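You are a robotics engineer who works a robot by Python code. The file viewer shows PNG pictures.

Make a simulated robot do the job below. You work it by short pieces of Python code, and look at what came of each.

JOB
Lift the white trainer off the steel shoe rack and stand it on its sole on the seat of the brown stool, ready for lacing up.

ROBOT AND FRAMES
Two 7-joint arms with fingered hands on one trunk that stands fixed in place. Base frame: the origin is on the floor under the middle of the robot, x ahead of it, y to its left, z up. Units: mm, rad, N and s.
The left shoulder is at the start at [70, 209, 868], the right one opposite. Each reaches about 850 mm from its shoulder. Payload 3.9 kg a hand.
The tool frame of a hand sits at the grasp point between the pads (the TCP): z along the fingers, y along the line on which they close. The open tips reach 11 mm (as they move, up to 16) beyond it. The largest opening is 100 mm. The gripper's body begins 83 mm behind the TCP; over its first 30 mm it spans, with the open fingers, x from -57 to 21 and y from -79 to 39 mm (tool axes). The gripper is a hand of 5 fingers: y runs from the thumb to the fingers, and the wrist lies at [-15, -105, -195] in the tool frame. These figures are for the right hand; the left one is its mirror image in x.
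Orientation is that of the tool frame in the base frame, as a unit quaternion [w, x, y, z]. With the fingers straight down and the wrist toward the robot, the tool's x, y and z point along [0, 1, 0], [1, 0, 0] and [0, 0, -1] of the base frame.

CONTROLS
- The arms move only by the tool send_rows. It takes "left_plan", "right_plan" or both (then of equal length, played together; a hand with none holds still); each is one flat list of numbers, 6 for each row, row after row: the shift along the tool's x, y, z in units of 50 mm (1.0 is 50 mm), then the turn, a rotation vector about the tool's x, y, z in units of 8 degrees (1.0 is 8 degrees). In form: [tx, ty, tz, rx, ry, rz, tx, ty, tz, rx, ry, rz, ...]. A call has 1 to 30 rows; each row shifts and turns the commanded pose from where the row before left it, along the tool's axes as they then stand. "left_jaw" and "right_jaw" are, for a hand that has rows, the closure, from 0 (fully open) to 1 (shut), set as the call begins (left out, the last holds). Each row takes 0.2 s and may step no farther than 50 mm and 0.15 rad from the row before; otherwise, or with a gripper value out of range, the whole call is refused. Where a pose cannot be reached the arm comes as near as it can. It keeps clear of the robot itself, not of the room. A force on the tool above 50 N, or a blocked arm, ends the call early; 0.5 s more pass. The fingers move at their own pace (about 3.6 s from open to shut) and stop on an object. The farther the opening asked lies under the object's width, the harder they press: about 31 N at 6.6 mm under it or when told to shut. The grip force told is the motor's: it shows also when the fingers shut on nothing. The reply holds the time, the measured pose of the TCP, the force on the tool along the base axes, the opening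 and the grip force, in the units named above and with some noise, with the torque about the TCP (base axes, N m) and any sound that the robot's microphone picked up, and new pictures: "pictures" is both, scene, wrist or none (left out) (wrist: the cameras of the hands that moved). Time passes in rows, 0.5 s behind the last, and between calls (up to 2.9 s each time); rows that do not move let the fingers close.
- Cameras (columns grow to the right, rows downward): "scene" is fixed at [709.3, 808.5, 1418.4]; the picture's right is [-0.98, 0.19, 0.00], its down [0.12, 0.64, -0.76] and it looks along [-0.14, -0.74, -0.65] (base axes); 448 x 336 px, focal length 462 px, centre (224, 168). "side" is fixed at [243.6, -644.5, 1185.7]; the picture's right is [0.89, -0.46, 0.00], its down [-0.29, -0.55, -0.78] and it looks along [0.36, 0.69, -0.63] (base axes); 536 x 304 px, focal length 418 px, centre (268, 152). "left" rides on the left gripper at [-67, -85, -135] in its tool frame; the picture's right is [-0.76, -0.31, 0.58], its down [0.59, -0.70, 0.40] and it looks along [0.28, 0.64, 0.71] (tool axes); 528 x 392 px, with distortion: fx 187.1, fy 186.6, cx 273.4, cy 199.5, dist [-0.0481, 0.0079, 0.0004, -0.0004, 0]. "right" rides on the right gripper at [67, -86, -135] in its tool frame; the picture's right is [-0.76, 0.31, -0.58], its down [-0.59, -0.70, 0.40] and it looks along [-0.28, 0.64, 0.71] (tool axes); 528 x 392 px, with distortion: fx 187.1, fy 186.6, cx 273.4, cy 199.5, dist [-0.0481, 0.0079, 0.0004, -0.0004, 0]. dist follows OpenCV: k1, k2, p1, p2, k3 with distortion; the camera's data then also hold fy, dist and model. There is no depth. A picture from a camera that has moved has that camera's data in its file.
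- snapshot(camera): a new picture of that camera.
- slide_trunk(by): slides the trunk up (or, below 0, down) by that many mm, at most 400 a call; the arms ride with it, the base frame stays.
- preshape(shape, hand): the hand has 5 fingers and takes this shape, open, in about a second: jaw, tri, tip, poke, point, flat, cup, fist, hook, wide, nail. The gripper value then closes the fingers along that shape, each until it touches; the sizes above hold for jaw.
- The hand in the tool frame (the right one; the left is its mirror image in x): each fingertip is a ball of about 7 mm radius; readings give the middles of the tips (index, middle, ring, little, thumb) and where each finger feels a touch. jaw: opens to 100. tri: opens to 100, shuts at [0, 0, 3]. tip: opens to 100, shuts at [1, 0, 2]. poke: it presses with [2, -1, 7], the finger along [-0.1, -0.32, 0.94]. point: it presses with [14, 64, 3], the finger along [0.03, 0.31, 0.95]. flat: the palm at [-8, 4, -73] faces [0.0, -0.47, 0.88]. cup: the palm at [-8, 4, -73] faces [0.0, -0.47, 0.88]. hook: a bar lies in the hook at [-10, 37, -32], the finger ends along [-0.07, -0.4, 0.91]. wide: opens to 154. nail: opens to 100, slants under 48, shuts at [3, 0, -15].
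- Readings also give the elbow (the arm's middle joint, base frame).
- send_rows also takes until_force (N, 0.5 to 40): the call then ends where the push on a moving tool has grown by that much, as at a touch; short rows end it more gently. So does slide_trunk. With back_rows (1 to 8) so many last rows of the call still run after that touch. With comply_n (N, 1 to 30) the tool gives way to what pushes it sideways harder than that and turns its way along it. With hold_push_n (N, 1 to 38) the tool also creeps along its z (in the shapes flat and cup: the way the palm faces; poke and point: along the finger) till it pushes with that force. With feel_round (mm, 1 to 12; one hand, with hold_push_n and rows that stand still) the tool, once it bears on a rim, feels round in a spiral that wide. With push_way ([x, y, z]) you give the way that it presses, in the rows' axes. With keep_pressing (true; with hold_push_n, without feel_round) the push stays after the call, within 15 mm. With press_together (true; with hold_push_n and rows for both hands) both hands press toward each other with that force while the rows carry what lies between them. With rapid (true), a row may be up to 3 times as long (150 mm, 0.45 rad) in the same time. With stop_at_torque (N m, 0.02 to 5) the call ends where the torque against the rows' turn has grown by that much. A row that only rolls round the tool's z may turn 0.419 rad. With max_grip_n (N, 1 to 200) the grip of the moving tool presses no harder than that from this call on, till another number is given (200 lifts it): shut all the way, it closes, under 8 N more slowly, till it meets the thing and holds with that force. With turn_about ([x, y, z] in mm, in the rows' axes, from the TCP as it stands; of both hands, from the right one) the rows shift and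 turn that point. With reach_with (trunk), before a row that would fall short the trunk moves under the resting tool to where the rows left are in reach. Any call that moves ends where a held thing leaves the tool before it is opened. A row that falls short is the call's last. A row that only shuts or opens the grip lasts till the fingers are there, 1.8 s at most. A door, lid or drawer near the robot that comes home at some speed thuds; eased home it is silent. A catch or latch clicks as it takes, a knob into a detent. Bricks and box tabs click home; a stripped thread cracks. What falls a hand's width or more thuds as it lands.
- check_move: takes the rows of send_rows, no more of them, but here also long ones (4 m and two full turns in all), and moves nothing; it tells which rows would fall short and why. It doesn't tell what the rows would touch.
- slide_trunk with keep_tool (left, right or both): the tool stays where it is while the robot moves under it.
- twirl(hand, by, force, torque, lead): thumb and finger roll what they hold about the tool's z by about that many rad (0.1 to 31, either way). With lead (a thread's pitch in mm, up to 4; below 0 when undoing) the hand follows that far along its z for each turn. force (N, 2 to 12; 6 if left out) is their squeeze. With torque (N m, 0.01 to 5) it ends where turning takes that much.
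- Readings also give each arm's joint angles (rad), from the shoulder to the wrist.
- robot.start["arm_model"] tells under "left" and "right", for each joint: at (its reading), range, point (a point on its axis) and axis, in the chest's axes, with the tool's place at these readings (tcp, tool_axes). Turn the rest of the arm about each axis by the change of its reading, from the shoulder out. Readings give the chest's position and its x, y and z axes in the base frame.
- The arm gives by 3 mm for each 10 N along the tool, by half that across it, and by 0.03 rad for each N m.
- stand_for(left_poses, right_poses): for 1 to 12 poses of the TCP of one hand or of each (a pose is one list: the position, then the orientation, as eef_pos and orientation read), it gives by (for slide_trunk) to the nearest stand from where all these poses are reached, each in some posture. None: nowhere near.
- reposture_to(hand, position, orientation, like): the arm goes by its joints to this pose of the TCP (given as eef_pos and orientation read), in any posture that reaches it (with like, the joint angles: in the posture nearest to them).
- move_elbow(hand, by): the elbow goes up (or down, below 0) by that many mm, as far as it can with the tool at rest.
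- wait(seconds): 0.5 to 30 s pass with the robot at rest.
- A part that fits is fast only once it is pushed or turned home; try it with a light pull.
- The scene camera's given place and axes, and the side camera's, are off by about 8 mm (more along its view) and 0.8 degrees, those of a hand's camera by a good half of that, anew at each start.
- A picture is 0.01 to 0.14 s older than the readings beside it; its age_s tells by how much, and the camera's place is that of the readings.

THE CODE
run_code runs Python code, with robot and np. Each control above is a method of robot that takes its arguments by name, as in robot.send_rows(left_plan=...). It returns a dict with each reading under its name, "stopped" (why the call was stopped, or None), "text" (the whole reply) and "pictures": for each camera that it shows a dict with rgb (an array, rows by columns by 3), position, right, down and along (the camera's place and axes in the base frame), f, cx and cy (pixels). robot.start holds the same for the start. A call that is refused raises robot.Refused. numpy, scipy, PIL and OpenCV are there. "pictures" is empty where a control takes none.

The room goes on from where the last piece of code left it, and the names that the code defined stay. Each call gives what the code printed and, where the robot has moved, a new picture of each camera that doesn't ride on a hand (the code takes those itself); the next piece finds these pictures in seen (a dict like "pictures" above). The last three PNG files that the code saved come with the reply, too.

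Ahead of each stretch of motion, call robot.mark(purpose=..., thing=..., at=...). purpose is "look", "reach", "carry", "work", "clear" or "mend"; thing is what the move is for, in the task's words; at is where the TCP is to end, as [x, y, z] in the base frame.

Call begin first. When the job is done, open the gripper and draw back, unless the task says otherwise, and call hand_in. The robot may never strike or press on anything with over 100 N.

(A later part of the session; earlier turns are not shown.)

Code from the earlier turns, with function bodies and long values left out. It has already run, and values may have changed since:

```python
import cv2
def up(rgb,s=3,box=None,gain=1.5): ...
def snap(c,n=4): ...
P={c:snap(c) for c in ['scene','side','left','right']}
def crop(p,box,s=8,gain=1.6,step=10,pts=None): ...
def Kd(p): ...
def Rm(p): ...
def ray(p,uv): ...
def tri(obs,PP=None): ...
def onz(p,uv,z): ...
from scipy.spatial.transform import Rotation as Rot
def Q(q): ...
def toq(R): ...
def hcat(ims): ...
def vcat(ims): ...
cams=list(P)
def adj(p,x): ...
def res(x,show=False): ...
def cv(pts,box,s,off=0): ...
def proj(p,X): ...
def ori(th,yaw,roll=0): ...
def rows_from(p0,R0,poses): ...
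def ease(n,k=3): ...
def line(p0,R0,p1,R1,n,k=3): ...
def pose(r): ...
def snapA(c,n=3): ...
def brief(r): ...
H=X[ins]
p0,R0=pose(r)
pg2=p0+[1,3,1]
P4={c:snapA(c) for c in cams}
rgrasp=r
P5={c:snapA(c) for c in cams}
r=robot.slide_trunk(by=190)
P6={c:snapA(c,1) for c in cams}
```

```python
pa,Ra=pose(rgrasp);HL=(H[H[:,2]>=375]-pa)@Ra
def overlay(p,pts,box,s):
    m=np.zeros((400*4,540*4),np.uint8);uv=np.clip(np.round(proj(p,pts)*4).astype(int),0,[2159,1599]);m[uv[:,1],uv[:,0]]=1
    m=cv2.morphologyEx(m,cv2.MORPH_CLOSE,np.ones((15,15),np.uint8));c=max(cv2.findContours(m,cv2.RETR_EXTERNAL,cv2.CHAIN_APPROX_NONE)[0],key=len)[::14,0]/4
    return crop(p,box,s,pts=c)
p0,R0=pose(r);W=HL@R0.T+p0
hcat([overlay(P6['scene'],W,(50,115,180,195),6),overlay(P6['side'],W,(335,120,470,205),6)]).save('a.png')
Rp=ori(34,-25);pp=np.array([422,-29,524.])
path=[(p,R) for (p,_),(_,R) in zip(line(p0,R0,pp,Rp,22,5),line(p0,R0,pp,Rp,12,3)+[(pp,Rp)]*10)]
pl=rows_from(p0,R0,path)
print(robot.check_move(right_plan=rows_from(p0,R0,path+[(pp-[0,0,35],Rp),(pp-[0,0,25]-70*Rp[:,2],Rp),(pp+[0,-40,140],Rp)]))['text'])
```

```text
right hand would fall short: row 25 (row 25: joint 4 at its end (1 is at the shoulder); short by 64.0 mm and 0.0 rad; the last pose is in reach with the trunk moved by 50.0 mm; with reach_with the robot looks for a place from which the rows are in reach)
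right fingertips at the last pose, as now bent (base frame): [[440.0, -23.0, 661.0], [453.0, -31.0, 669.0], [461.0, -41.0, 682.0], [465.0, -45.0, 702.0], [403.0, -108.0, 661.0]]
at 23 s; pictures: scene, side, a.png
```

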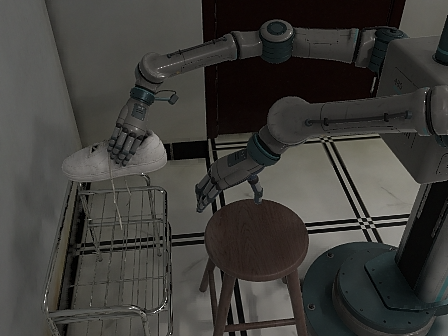

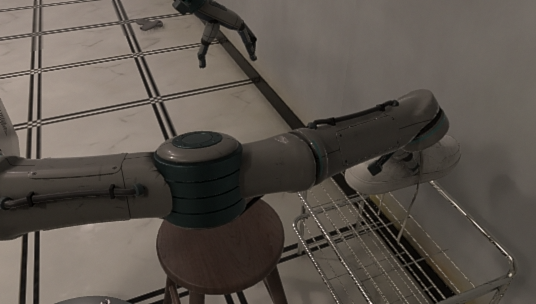

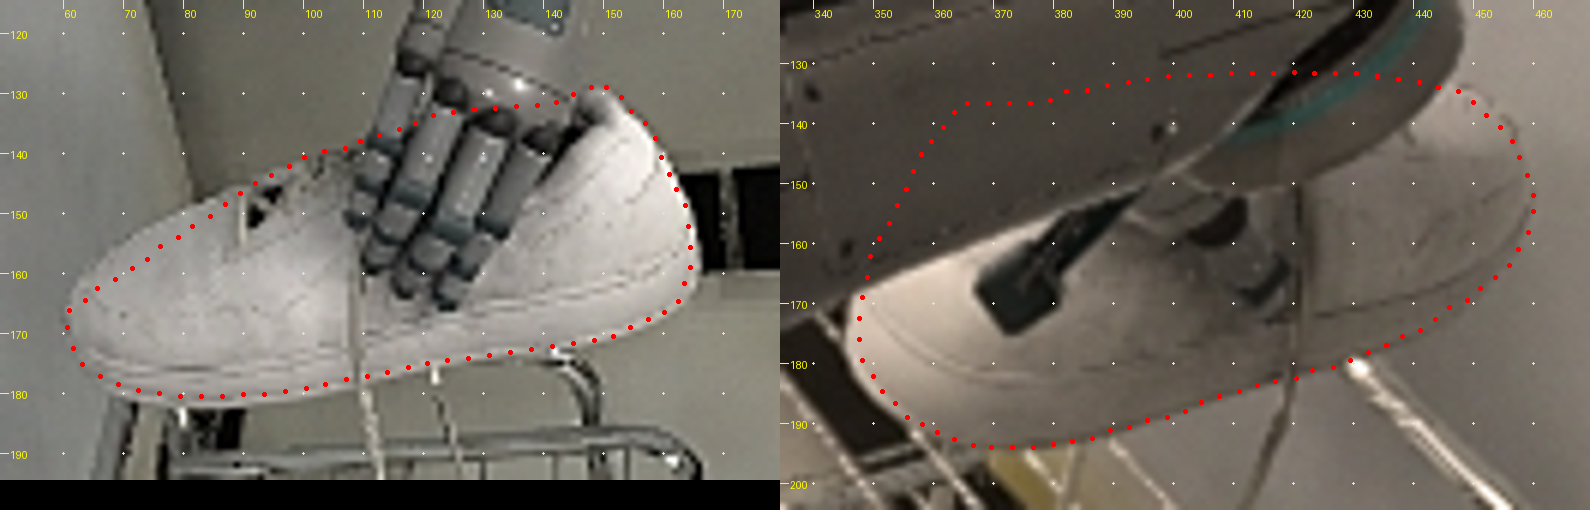

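```python
Rp=ori(34,-18);pp=np.array([421,-32,524.]);pc=np.array([615,-84,585.])
N=22;ss=ease(N,5);rv=Rot.from_matrix(R0.T@Rp).as_rotvec()
path=[((1-s)**2*p0+2*s*(1-s)*pc+s*s*pp,R0@Rot.from_rotvec(rv*(1-(1-s)**2)).as_matrix()) for s in ss]
pl=rows_from(p0,R0,path)
chk=robot.check_move(right_plan=rows_from(p0,R0,path+[(pp-[0,0,35],Rp),(pp-[0,0,25]-70*Rp[:,2],Rp)]))['text'];print(chk)
if chk.startswith('every'):
    robot.mark(purpose='carry',thing='white trainer',at=[421,-32,498])
    r=robot.send_rows(right_plan=pl);brief(r)
    P7={c:snapA(c,2) for c in cams}
    hcat([up(P7['right']['rgb'],2,(0,0,400,392)),up(P7['left']['rgb'],3,(300,130,528,392))]).save('a.png');crop(P7['scene'],(170,165,330,305),6).save('b.png');crop(P7['side'],(135,150,315,304),6).save('c.png')
```

```text
every row is in reach
right fingertips at the last pose, as now bent (base frame): [[396.0, 28.0, 554.0], [410.0, 22.0, 562.0], [419.0, 13.0, 575.0], [423.0, 10.0, 595.0], [370.0, -61.0, 554.0]]
clock: 27.4
right_eef_pos: [422.6, -30.4, 526.5]
right_orientation: [0.288, 0.153, 0.944, -0.047]
right_contact_force: [-0.4, -0.6, -3.5]
right_ft_torque: [-0.01, 0.04, 0.0]
right_width: 71.4
right_finger_force: 31.3
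right_shape: jaw
right_fingertips: [[5.7, 48.6, 1.1], [-10.6, 47.2, 3.9], [-29.3, 41.0, 0.2], [-42.6, 39.5, -13.9], [2.6, -45.3, 3.2]]
right_touch: [[8.3, 39.3, -16.5], [-10.0, 40.6, 4.9], [-27.4, 35.7, 2.7], -, [2.7, -40.7, 4.8]]
right_joint angles: [2.232, -0.14, 0.337, 2.311, -0.398, 1.028, -1.37]
right_elbow: [311.4, -159.5, 1029.9]
right joints allow a turn about the tool's z of: [6.283, -2.618]
trunk travel left (down, up): [-519.0, 321.0]
chest position: [1.0, -1.4, 876.1] | stopped: None
at 28 s; pictures: scene, side, a.png, b.png, c.png
```

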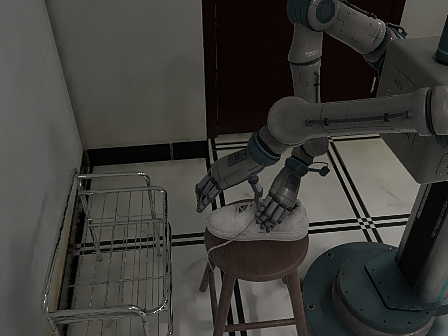

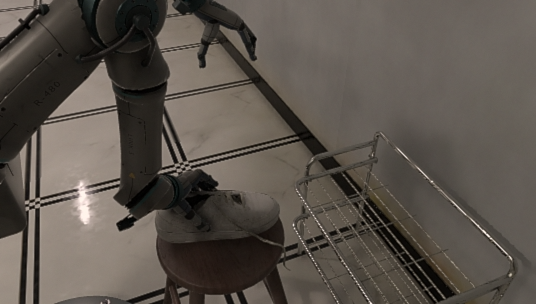

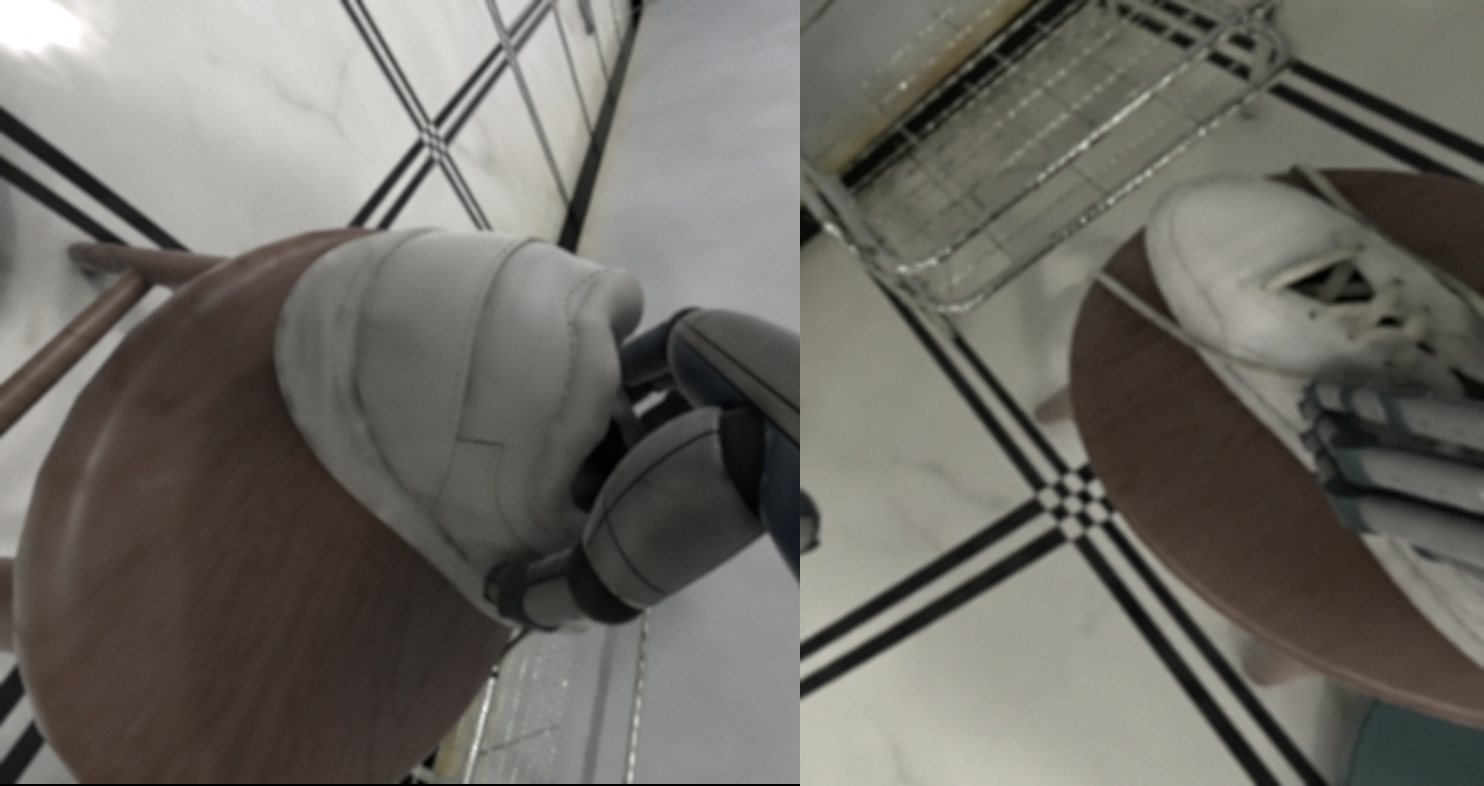

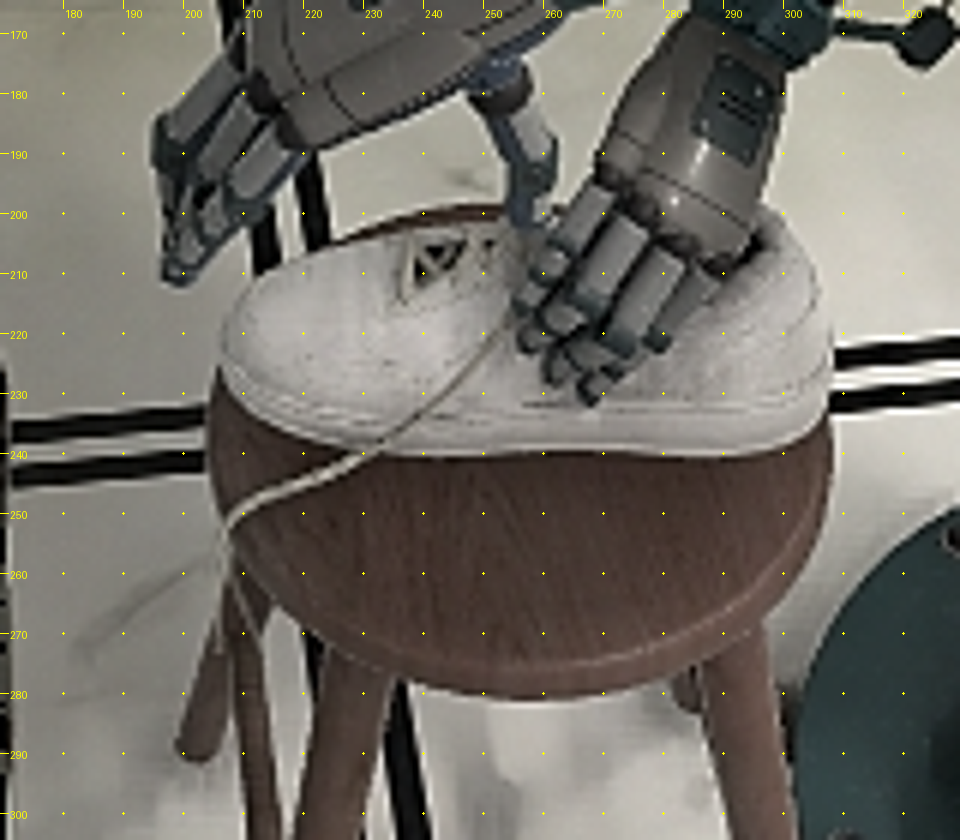

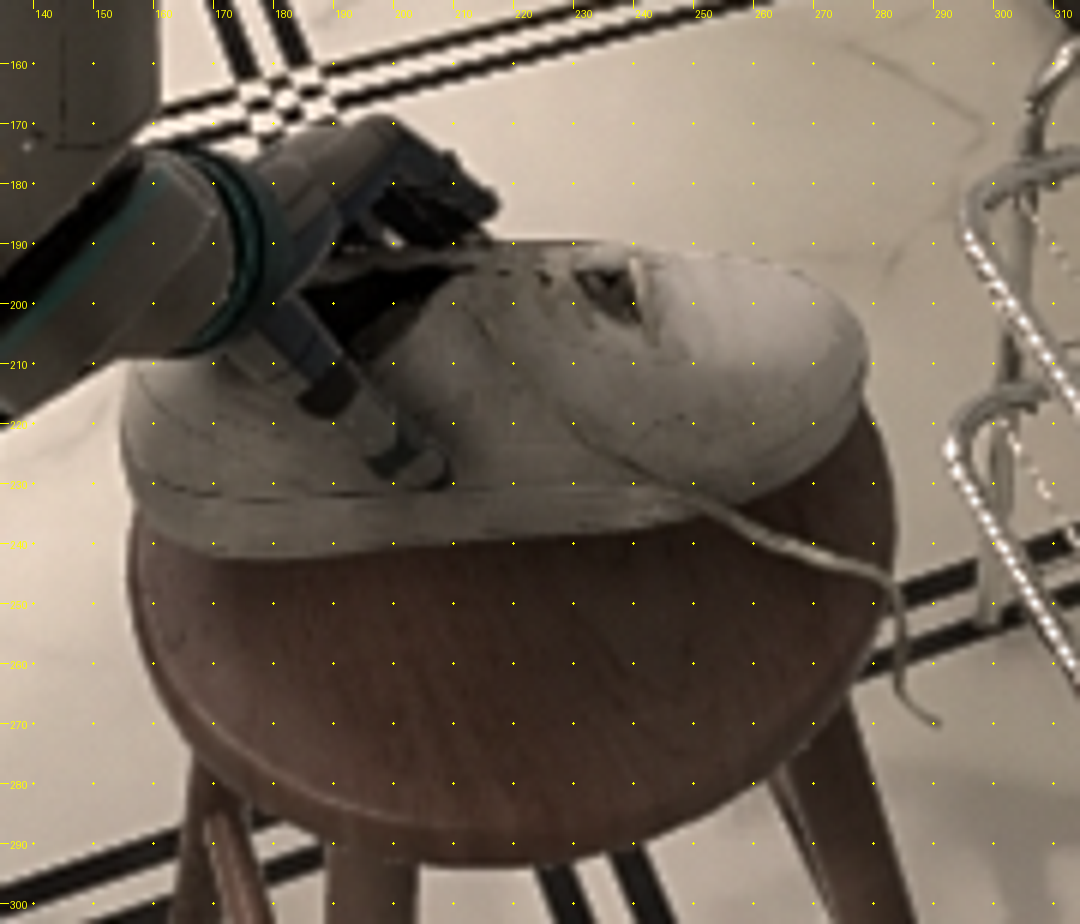

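```python
p0,R0=pose(r)
robot.mark(purpose='carry',thing='white trainer',at=[423,-31,497])
r=robot.send_rows(right_plan=rows_from(p0,R0,line(p0,R0,[423,-31,488],R0,13,1)),until_force=3.5);brief(r)
P8={c:snapA(c,2) for c in cams}
hcat([up(P8['right']['rgb'],2,(0,0,400,392)),up(P8['left']['rgb'],3,(300,130,528,392))]).save('a.png');crop(P8['scene'],(170,165,330,305),6).save('b.png');crop(P8['side'],(135,150,315,304),6).save('c.png')
```

```text
clock: 30.7
right_eef_pos: [422.3, -29.1, 502.6]
right_orientation: [0.291, 0.153, 0.943, -0.048]
right_contact_force: [-0.4, -0.8, -2.0]
right_ft_torque: [-0.12, -0.06, -0.01]
right_width: 71.0
right_finger_force: 30.8
right_shape: jaw
right_fingertips: [[5.7, 48.6, 1.1], [-11.5, 45.7, 4.5], [-29.3, 41.0, 0.2], [-42.6, 39.5, -13.9], [2.6, -45.3, 3.2]]
right_touch: [[8.3, 38.8, -16.8], [-10.0, 41.2, 5.3], [-27.4, 36.4, 1.3], -, [2.8, -40.8, 4.4]]
right_joint angles: [2.142, -0.178, 0.312, 2.255, -0.417, 1.082, -1.384]
right_elbow: [323.2, -148.9, 1005.3]
right joints allow a turn about the tool's z of: [6.283, -2.618]
trunk travel left (down, up): [-519.0, 321.0]
chest position: [0.8, -1.4, 876.1]
stopped in row 10 (right hand): the force on the tool changed by as much as was asked; the commanded pose now lies on the row's line, as far along as the tool got | stopped: stopped in row 10 (right hand): the force on the tool changed by as much as was asked; the commanded pose now lies on the row's line, as far along as the tool got
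at 31 s; pictures: scene, side, a.png, b.png, c.png
```

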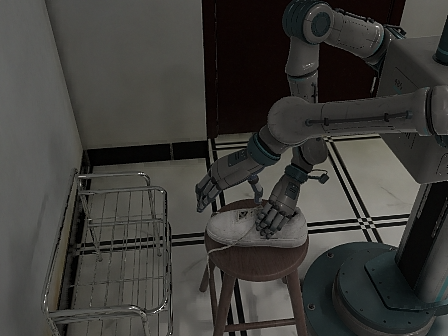

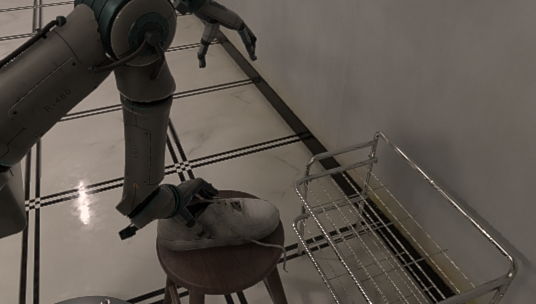

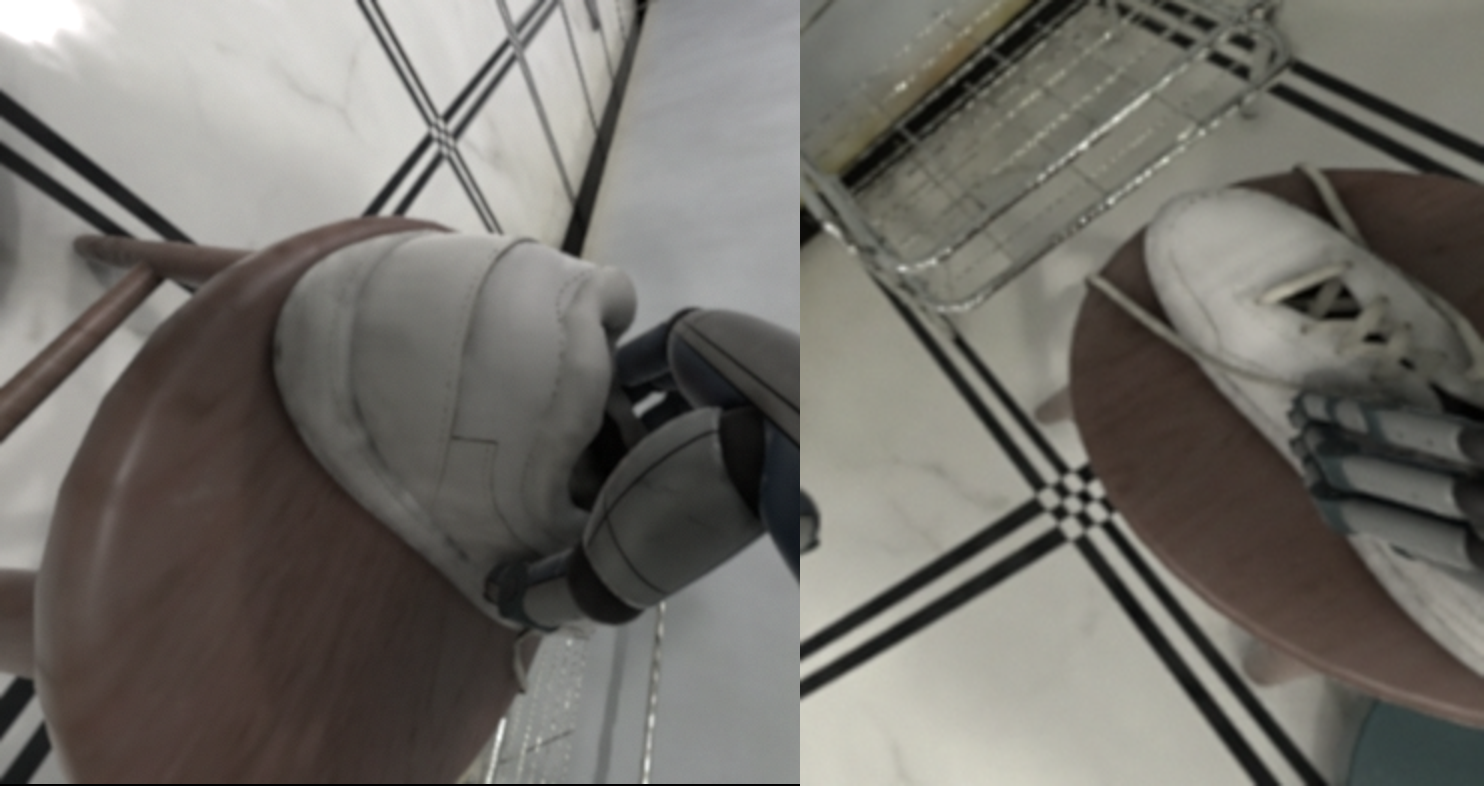

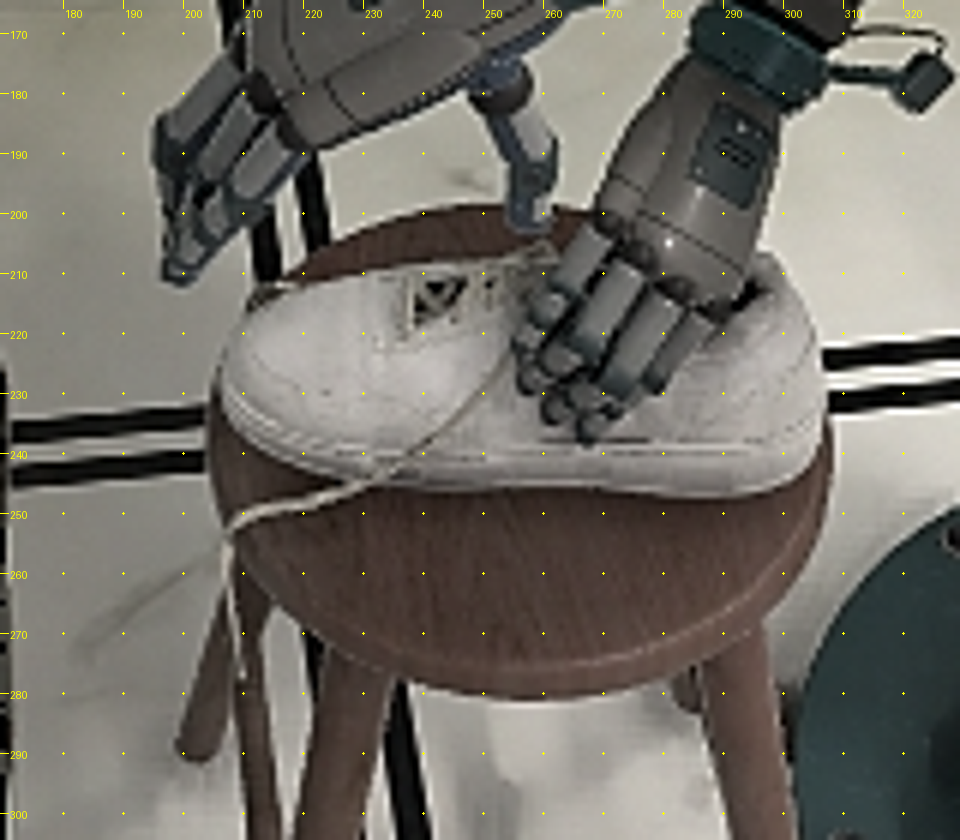

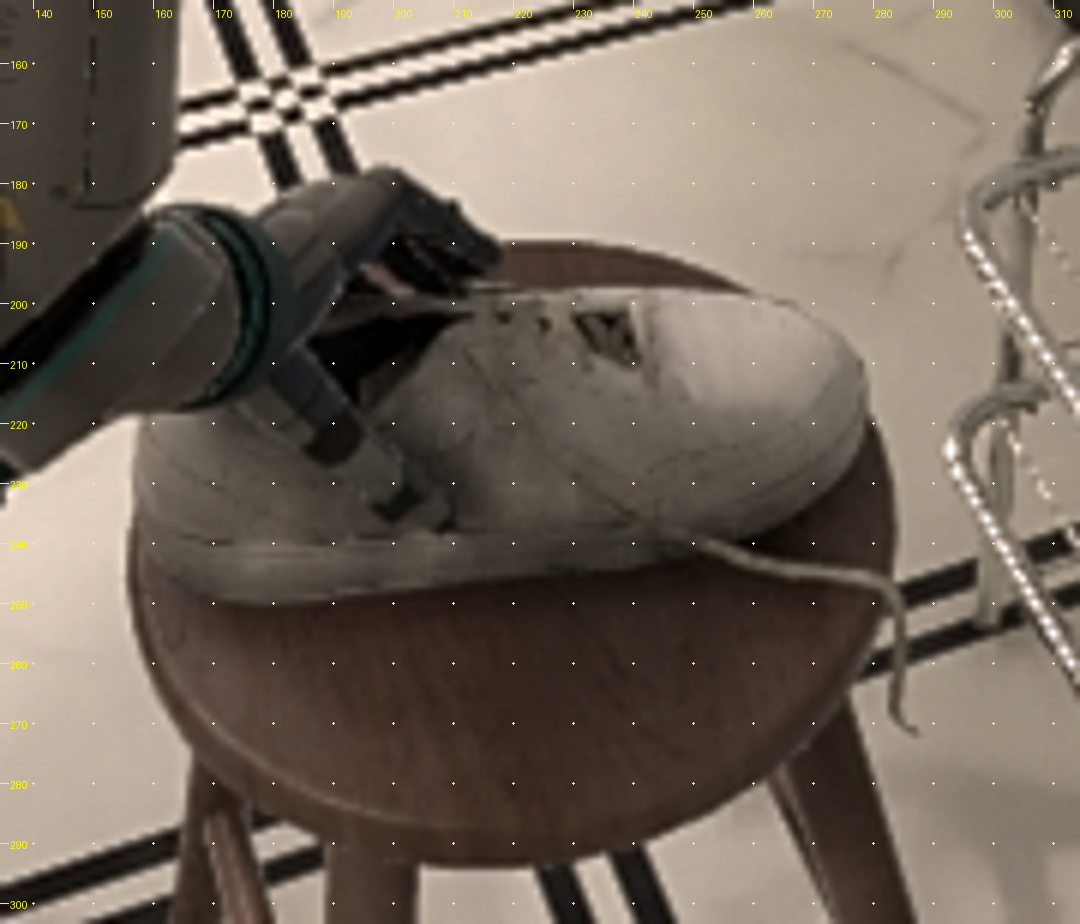

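```python
p0,R0=pose(r)
robot.mark(purpose='clear',thing='white trainer',at=[430,-130,660])
r=robot.send_rows(right_plan=rows_from(p0,R0,[(p0-[0,0,2],R0)]*5),right_jaw=0);brief(r)
p0,R0=pose(r)
pe=np.array([430,-130,660.]);Re=ori(18,-18);c1=p0+[-14,4,75];c2=p0+[-15,5,150];rv=Rot.from_matrix(R0.T@Re).as_rotvec()
path=[((1-s)**3*p0+3*s*(1-s)**2*c1+3*s*s*(1-s)*c2+s**3*pe,R0@Rot.from_rotvec(rv*np.clip((s-.1)/.7,0,1)).as_matrix()) for s in ease(14,4)]
pl=rows_from(p0,R0,path);print(np.array([p for p,_ in path]).round());print(robot.check_move(right_plan=pl)['text'])
P9={c:snapA(c,2) for c in cams}
hcat([up(P9['right']['rgb'],2,(0,0,400,392)),up(P9['left']['rgb'],3,(300,130,528,392))]).save('a.png');crop(P9['side'],(135,150,315,304),6).save('c.png')
```

```text
clock: 32.6
right_eef_pos: [422.5, -31.7, 499.9]
right_orientation: [0.289, 0.153, 0.944, -0.047]
right_contact_force: [0.6, -1.0, 0.4]
right_mean force: [-0.09, 1.2, 0.36]
right_ft_torque: [0.02, -0.01, -0.01]
right_width: 99.4
right_finger_force: 0.1
right_shape: jaw
right_fingertips: [[5.0, 56.2, 0.1], [-10.9, 56.7, 4.1], [-28.5, 57.6, -0.5], [-43.3, 53.2, -20.6], [0.7, -57.6, 3.4]]
right_joint angles: [2.131, -0.171, 0.302, 2.25, -0.435, 1.084, -1.379]
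right_elbow: [321.7, -151.1, 1004.2]
right joints allow a turn about the tool's z of: [6.283, -2.618]
trunk travel left (down, up): [-519.0, 321.0]
chest position: [0.8, -1.4, 876.1] | stopped: None
[[ 422.  -31.  505.]
 [ 420.  -31.  515.]
 [ 418.  -30.  530.]
 [ 415.  -31.  550.]
 [ 413.  -32.  569.]
 [ 413.  -35.  588.]
 [ 413.  -41.  604.]
 [ 413.  -49.  619.]
 [ 415.  -60.  633.]
 [ 418.  -75.  644.]
 [ 422.  -93.  652.]
 [ 426. -110.  657.]
 [ 429. -123.  659.]
 [ 430. -130.  660.]]
every row is in reach
right fingertips at the last pose, as now bent (base frame): [[442.0, -74.0, 659.0], [459.0, -78.0, 660.0], [473.0, -83.0, 669.0], [479.0, -89.0, 694.0], [413.0, -185.0, 658.0]]
at 33 s; pictures: scene, side, a.png, c.png
```

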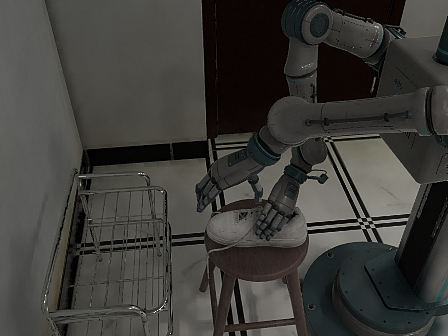

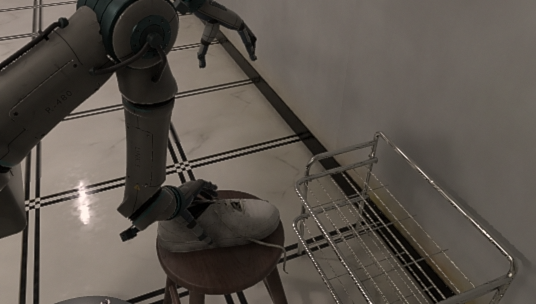

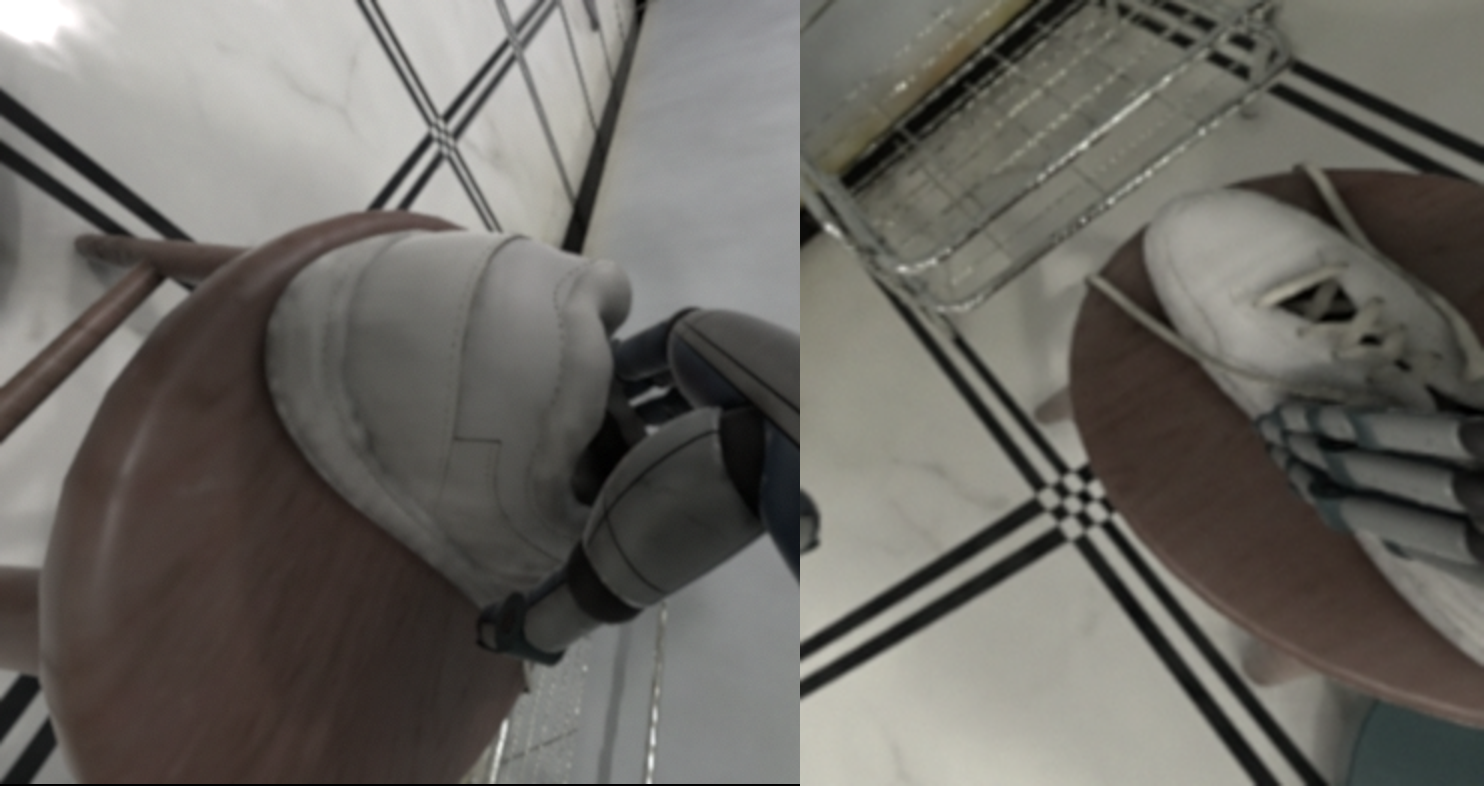

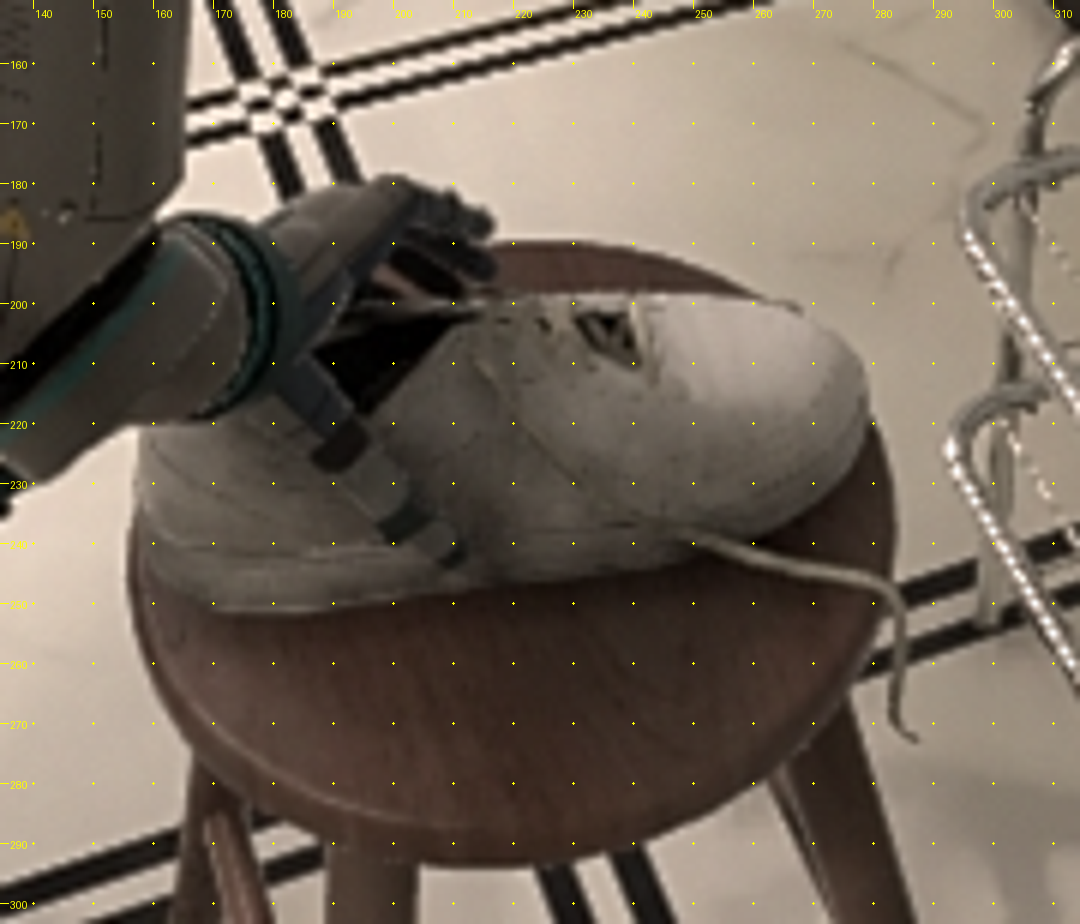

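```python
robot.mark(purpose='clear',thing='white trainer',at=[430,-130,660])
r=robot.send_rows(right_plan=pl);brief(r)
PF={c:snapA(c,2) for c in cams}
hcat([up(PF['right']['rgb'],2,(0,0,400,392)),up(PF['left']['rgb'],3,(300,130,528,392))]).save('a.png');hcat([up(P['scene']['rgb'],3,(30,150,330,336)),up(PF['scene']['rgb'],3,(30,150,330,336))]).save('b.png');crop(PF['scene'],(170,165,330,305),6).save('c.png')
```

```text
clock: 35.8
right_eef_pos: [430.9, -128.5, 661.4]
right_orientation: [0.154, 0.154, 0.976, -0.024]
right_contact_force: [-0.5, -0.1, 0.8]
right_ft_torque: [0.0, 0.01, -0.03]
right_width: 98.4
right_finger_force: 0.0
right_shape: jaw
right_fingertips: [[6.8, 56.1, -1.1], [-10.9, 56.7, 4.1], [-28.5, 57.6, -0.5], [-43.3, 53.2, -20.6], [0.7, -57.6, 3.4]]
right_joint angles: [2.8, 0.625, 0.133, 2.395, -0.464, -0.047, -1.093]
right_elbow: [176.1, -374.8, 1091.9]
right joints allow a turn about the tool's z of: [0.349, -4.363]
trunk travel left (down, up): [-519.0, 321.0]
chest position: [0.8, -1.5, 876.1] | stopped: None
at 36 s; pictures: scene, side, a.png, b.png, c.png
```

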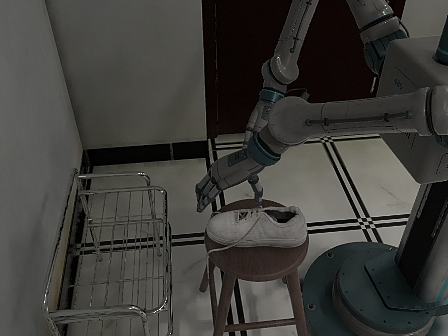

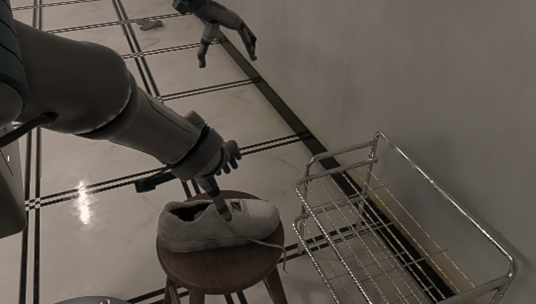

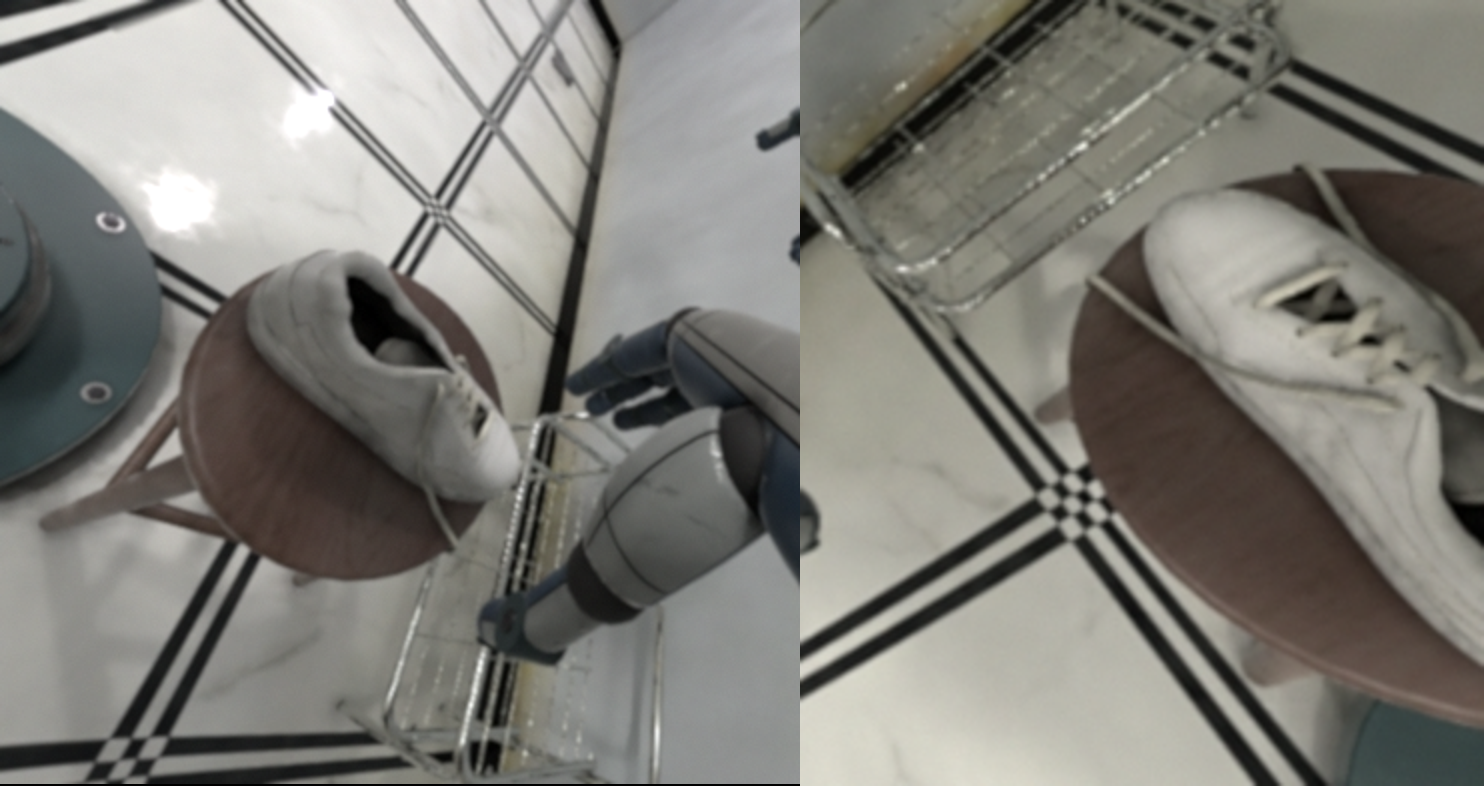

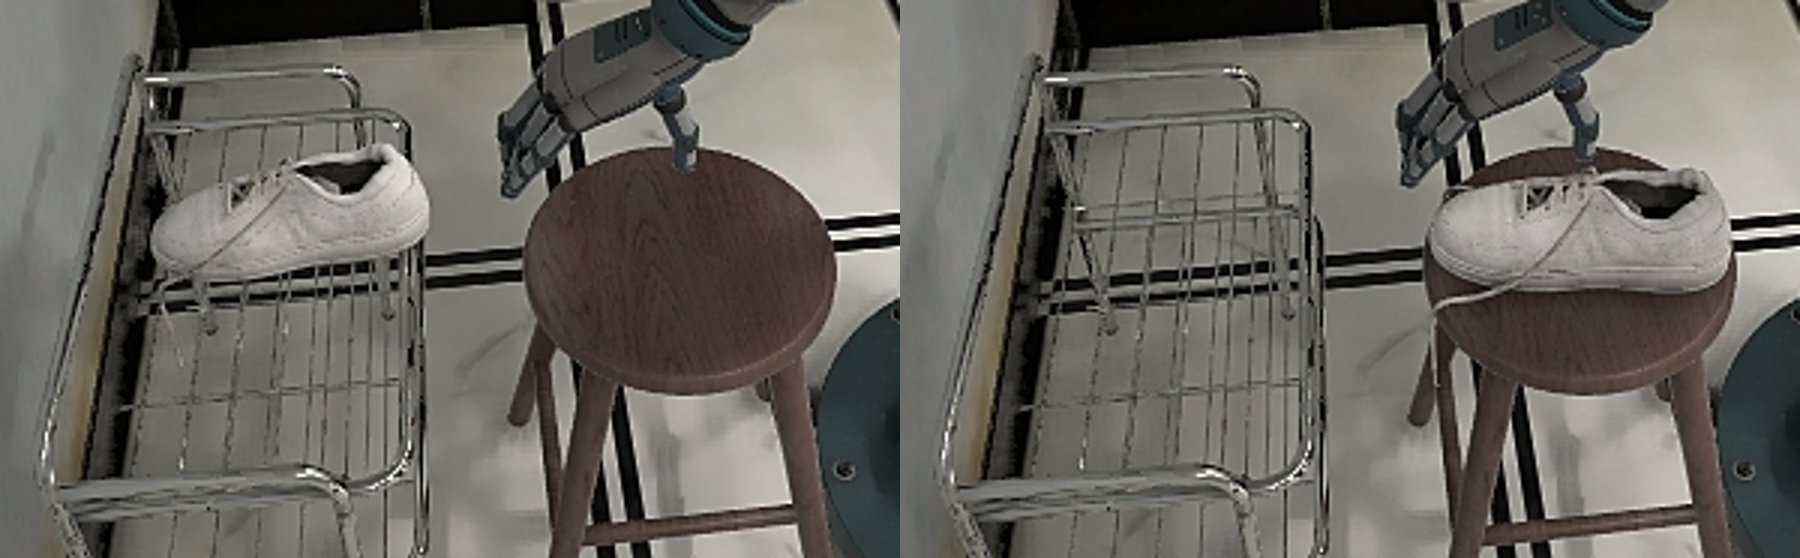

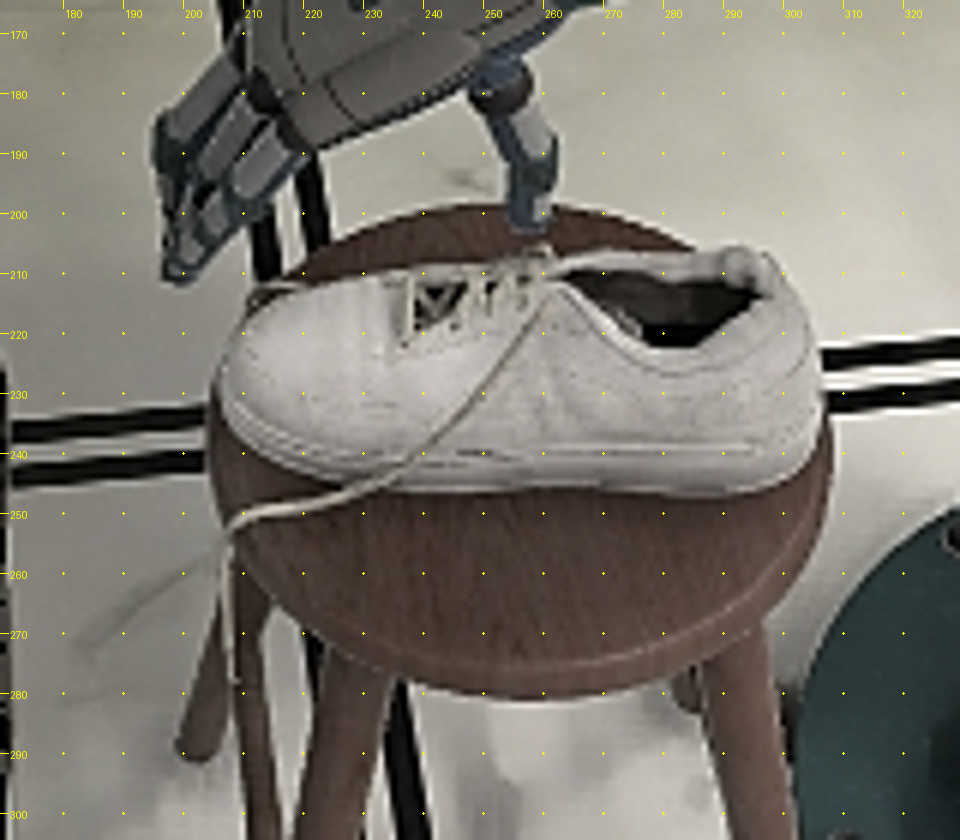

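Request:
hand_in()

```text
Handed in.
```

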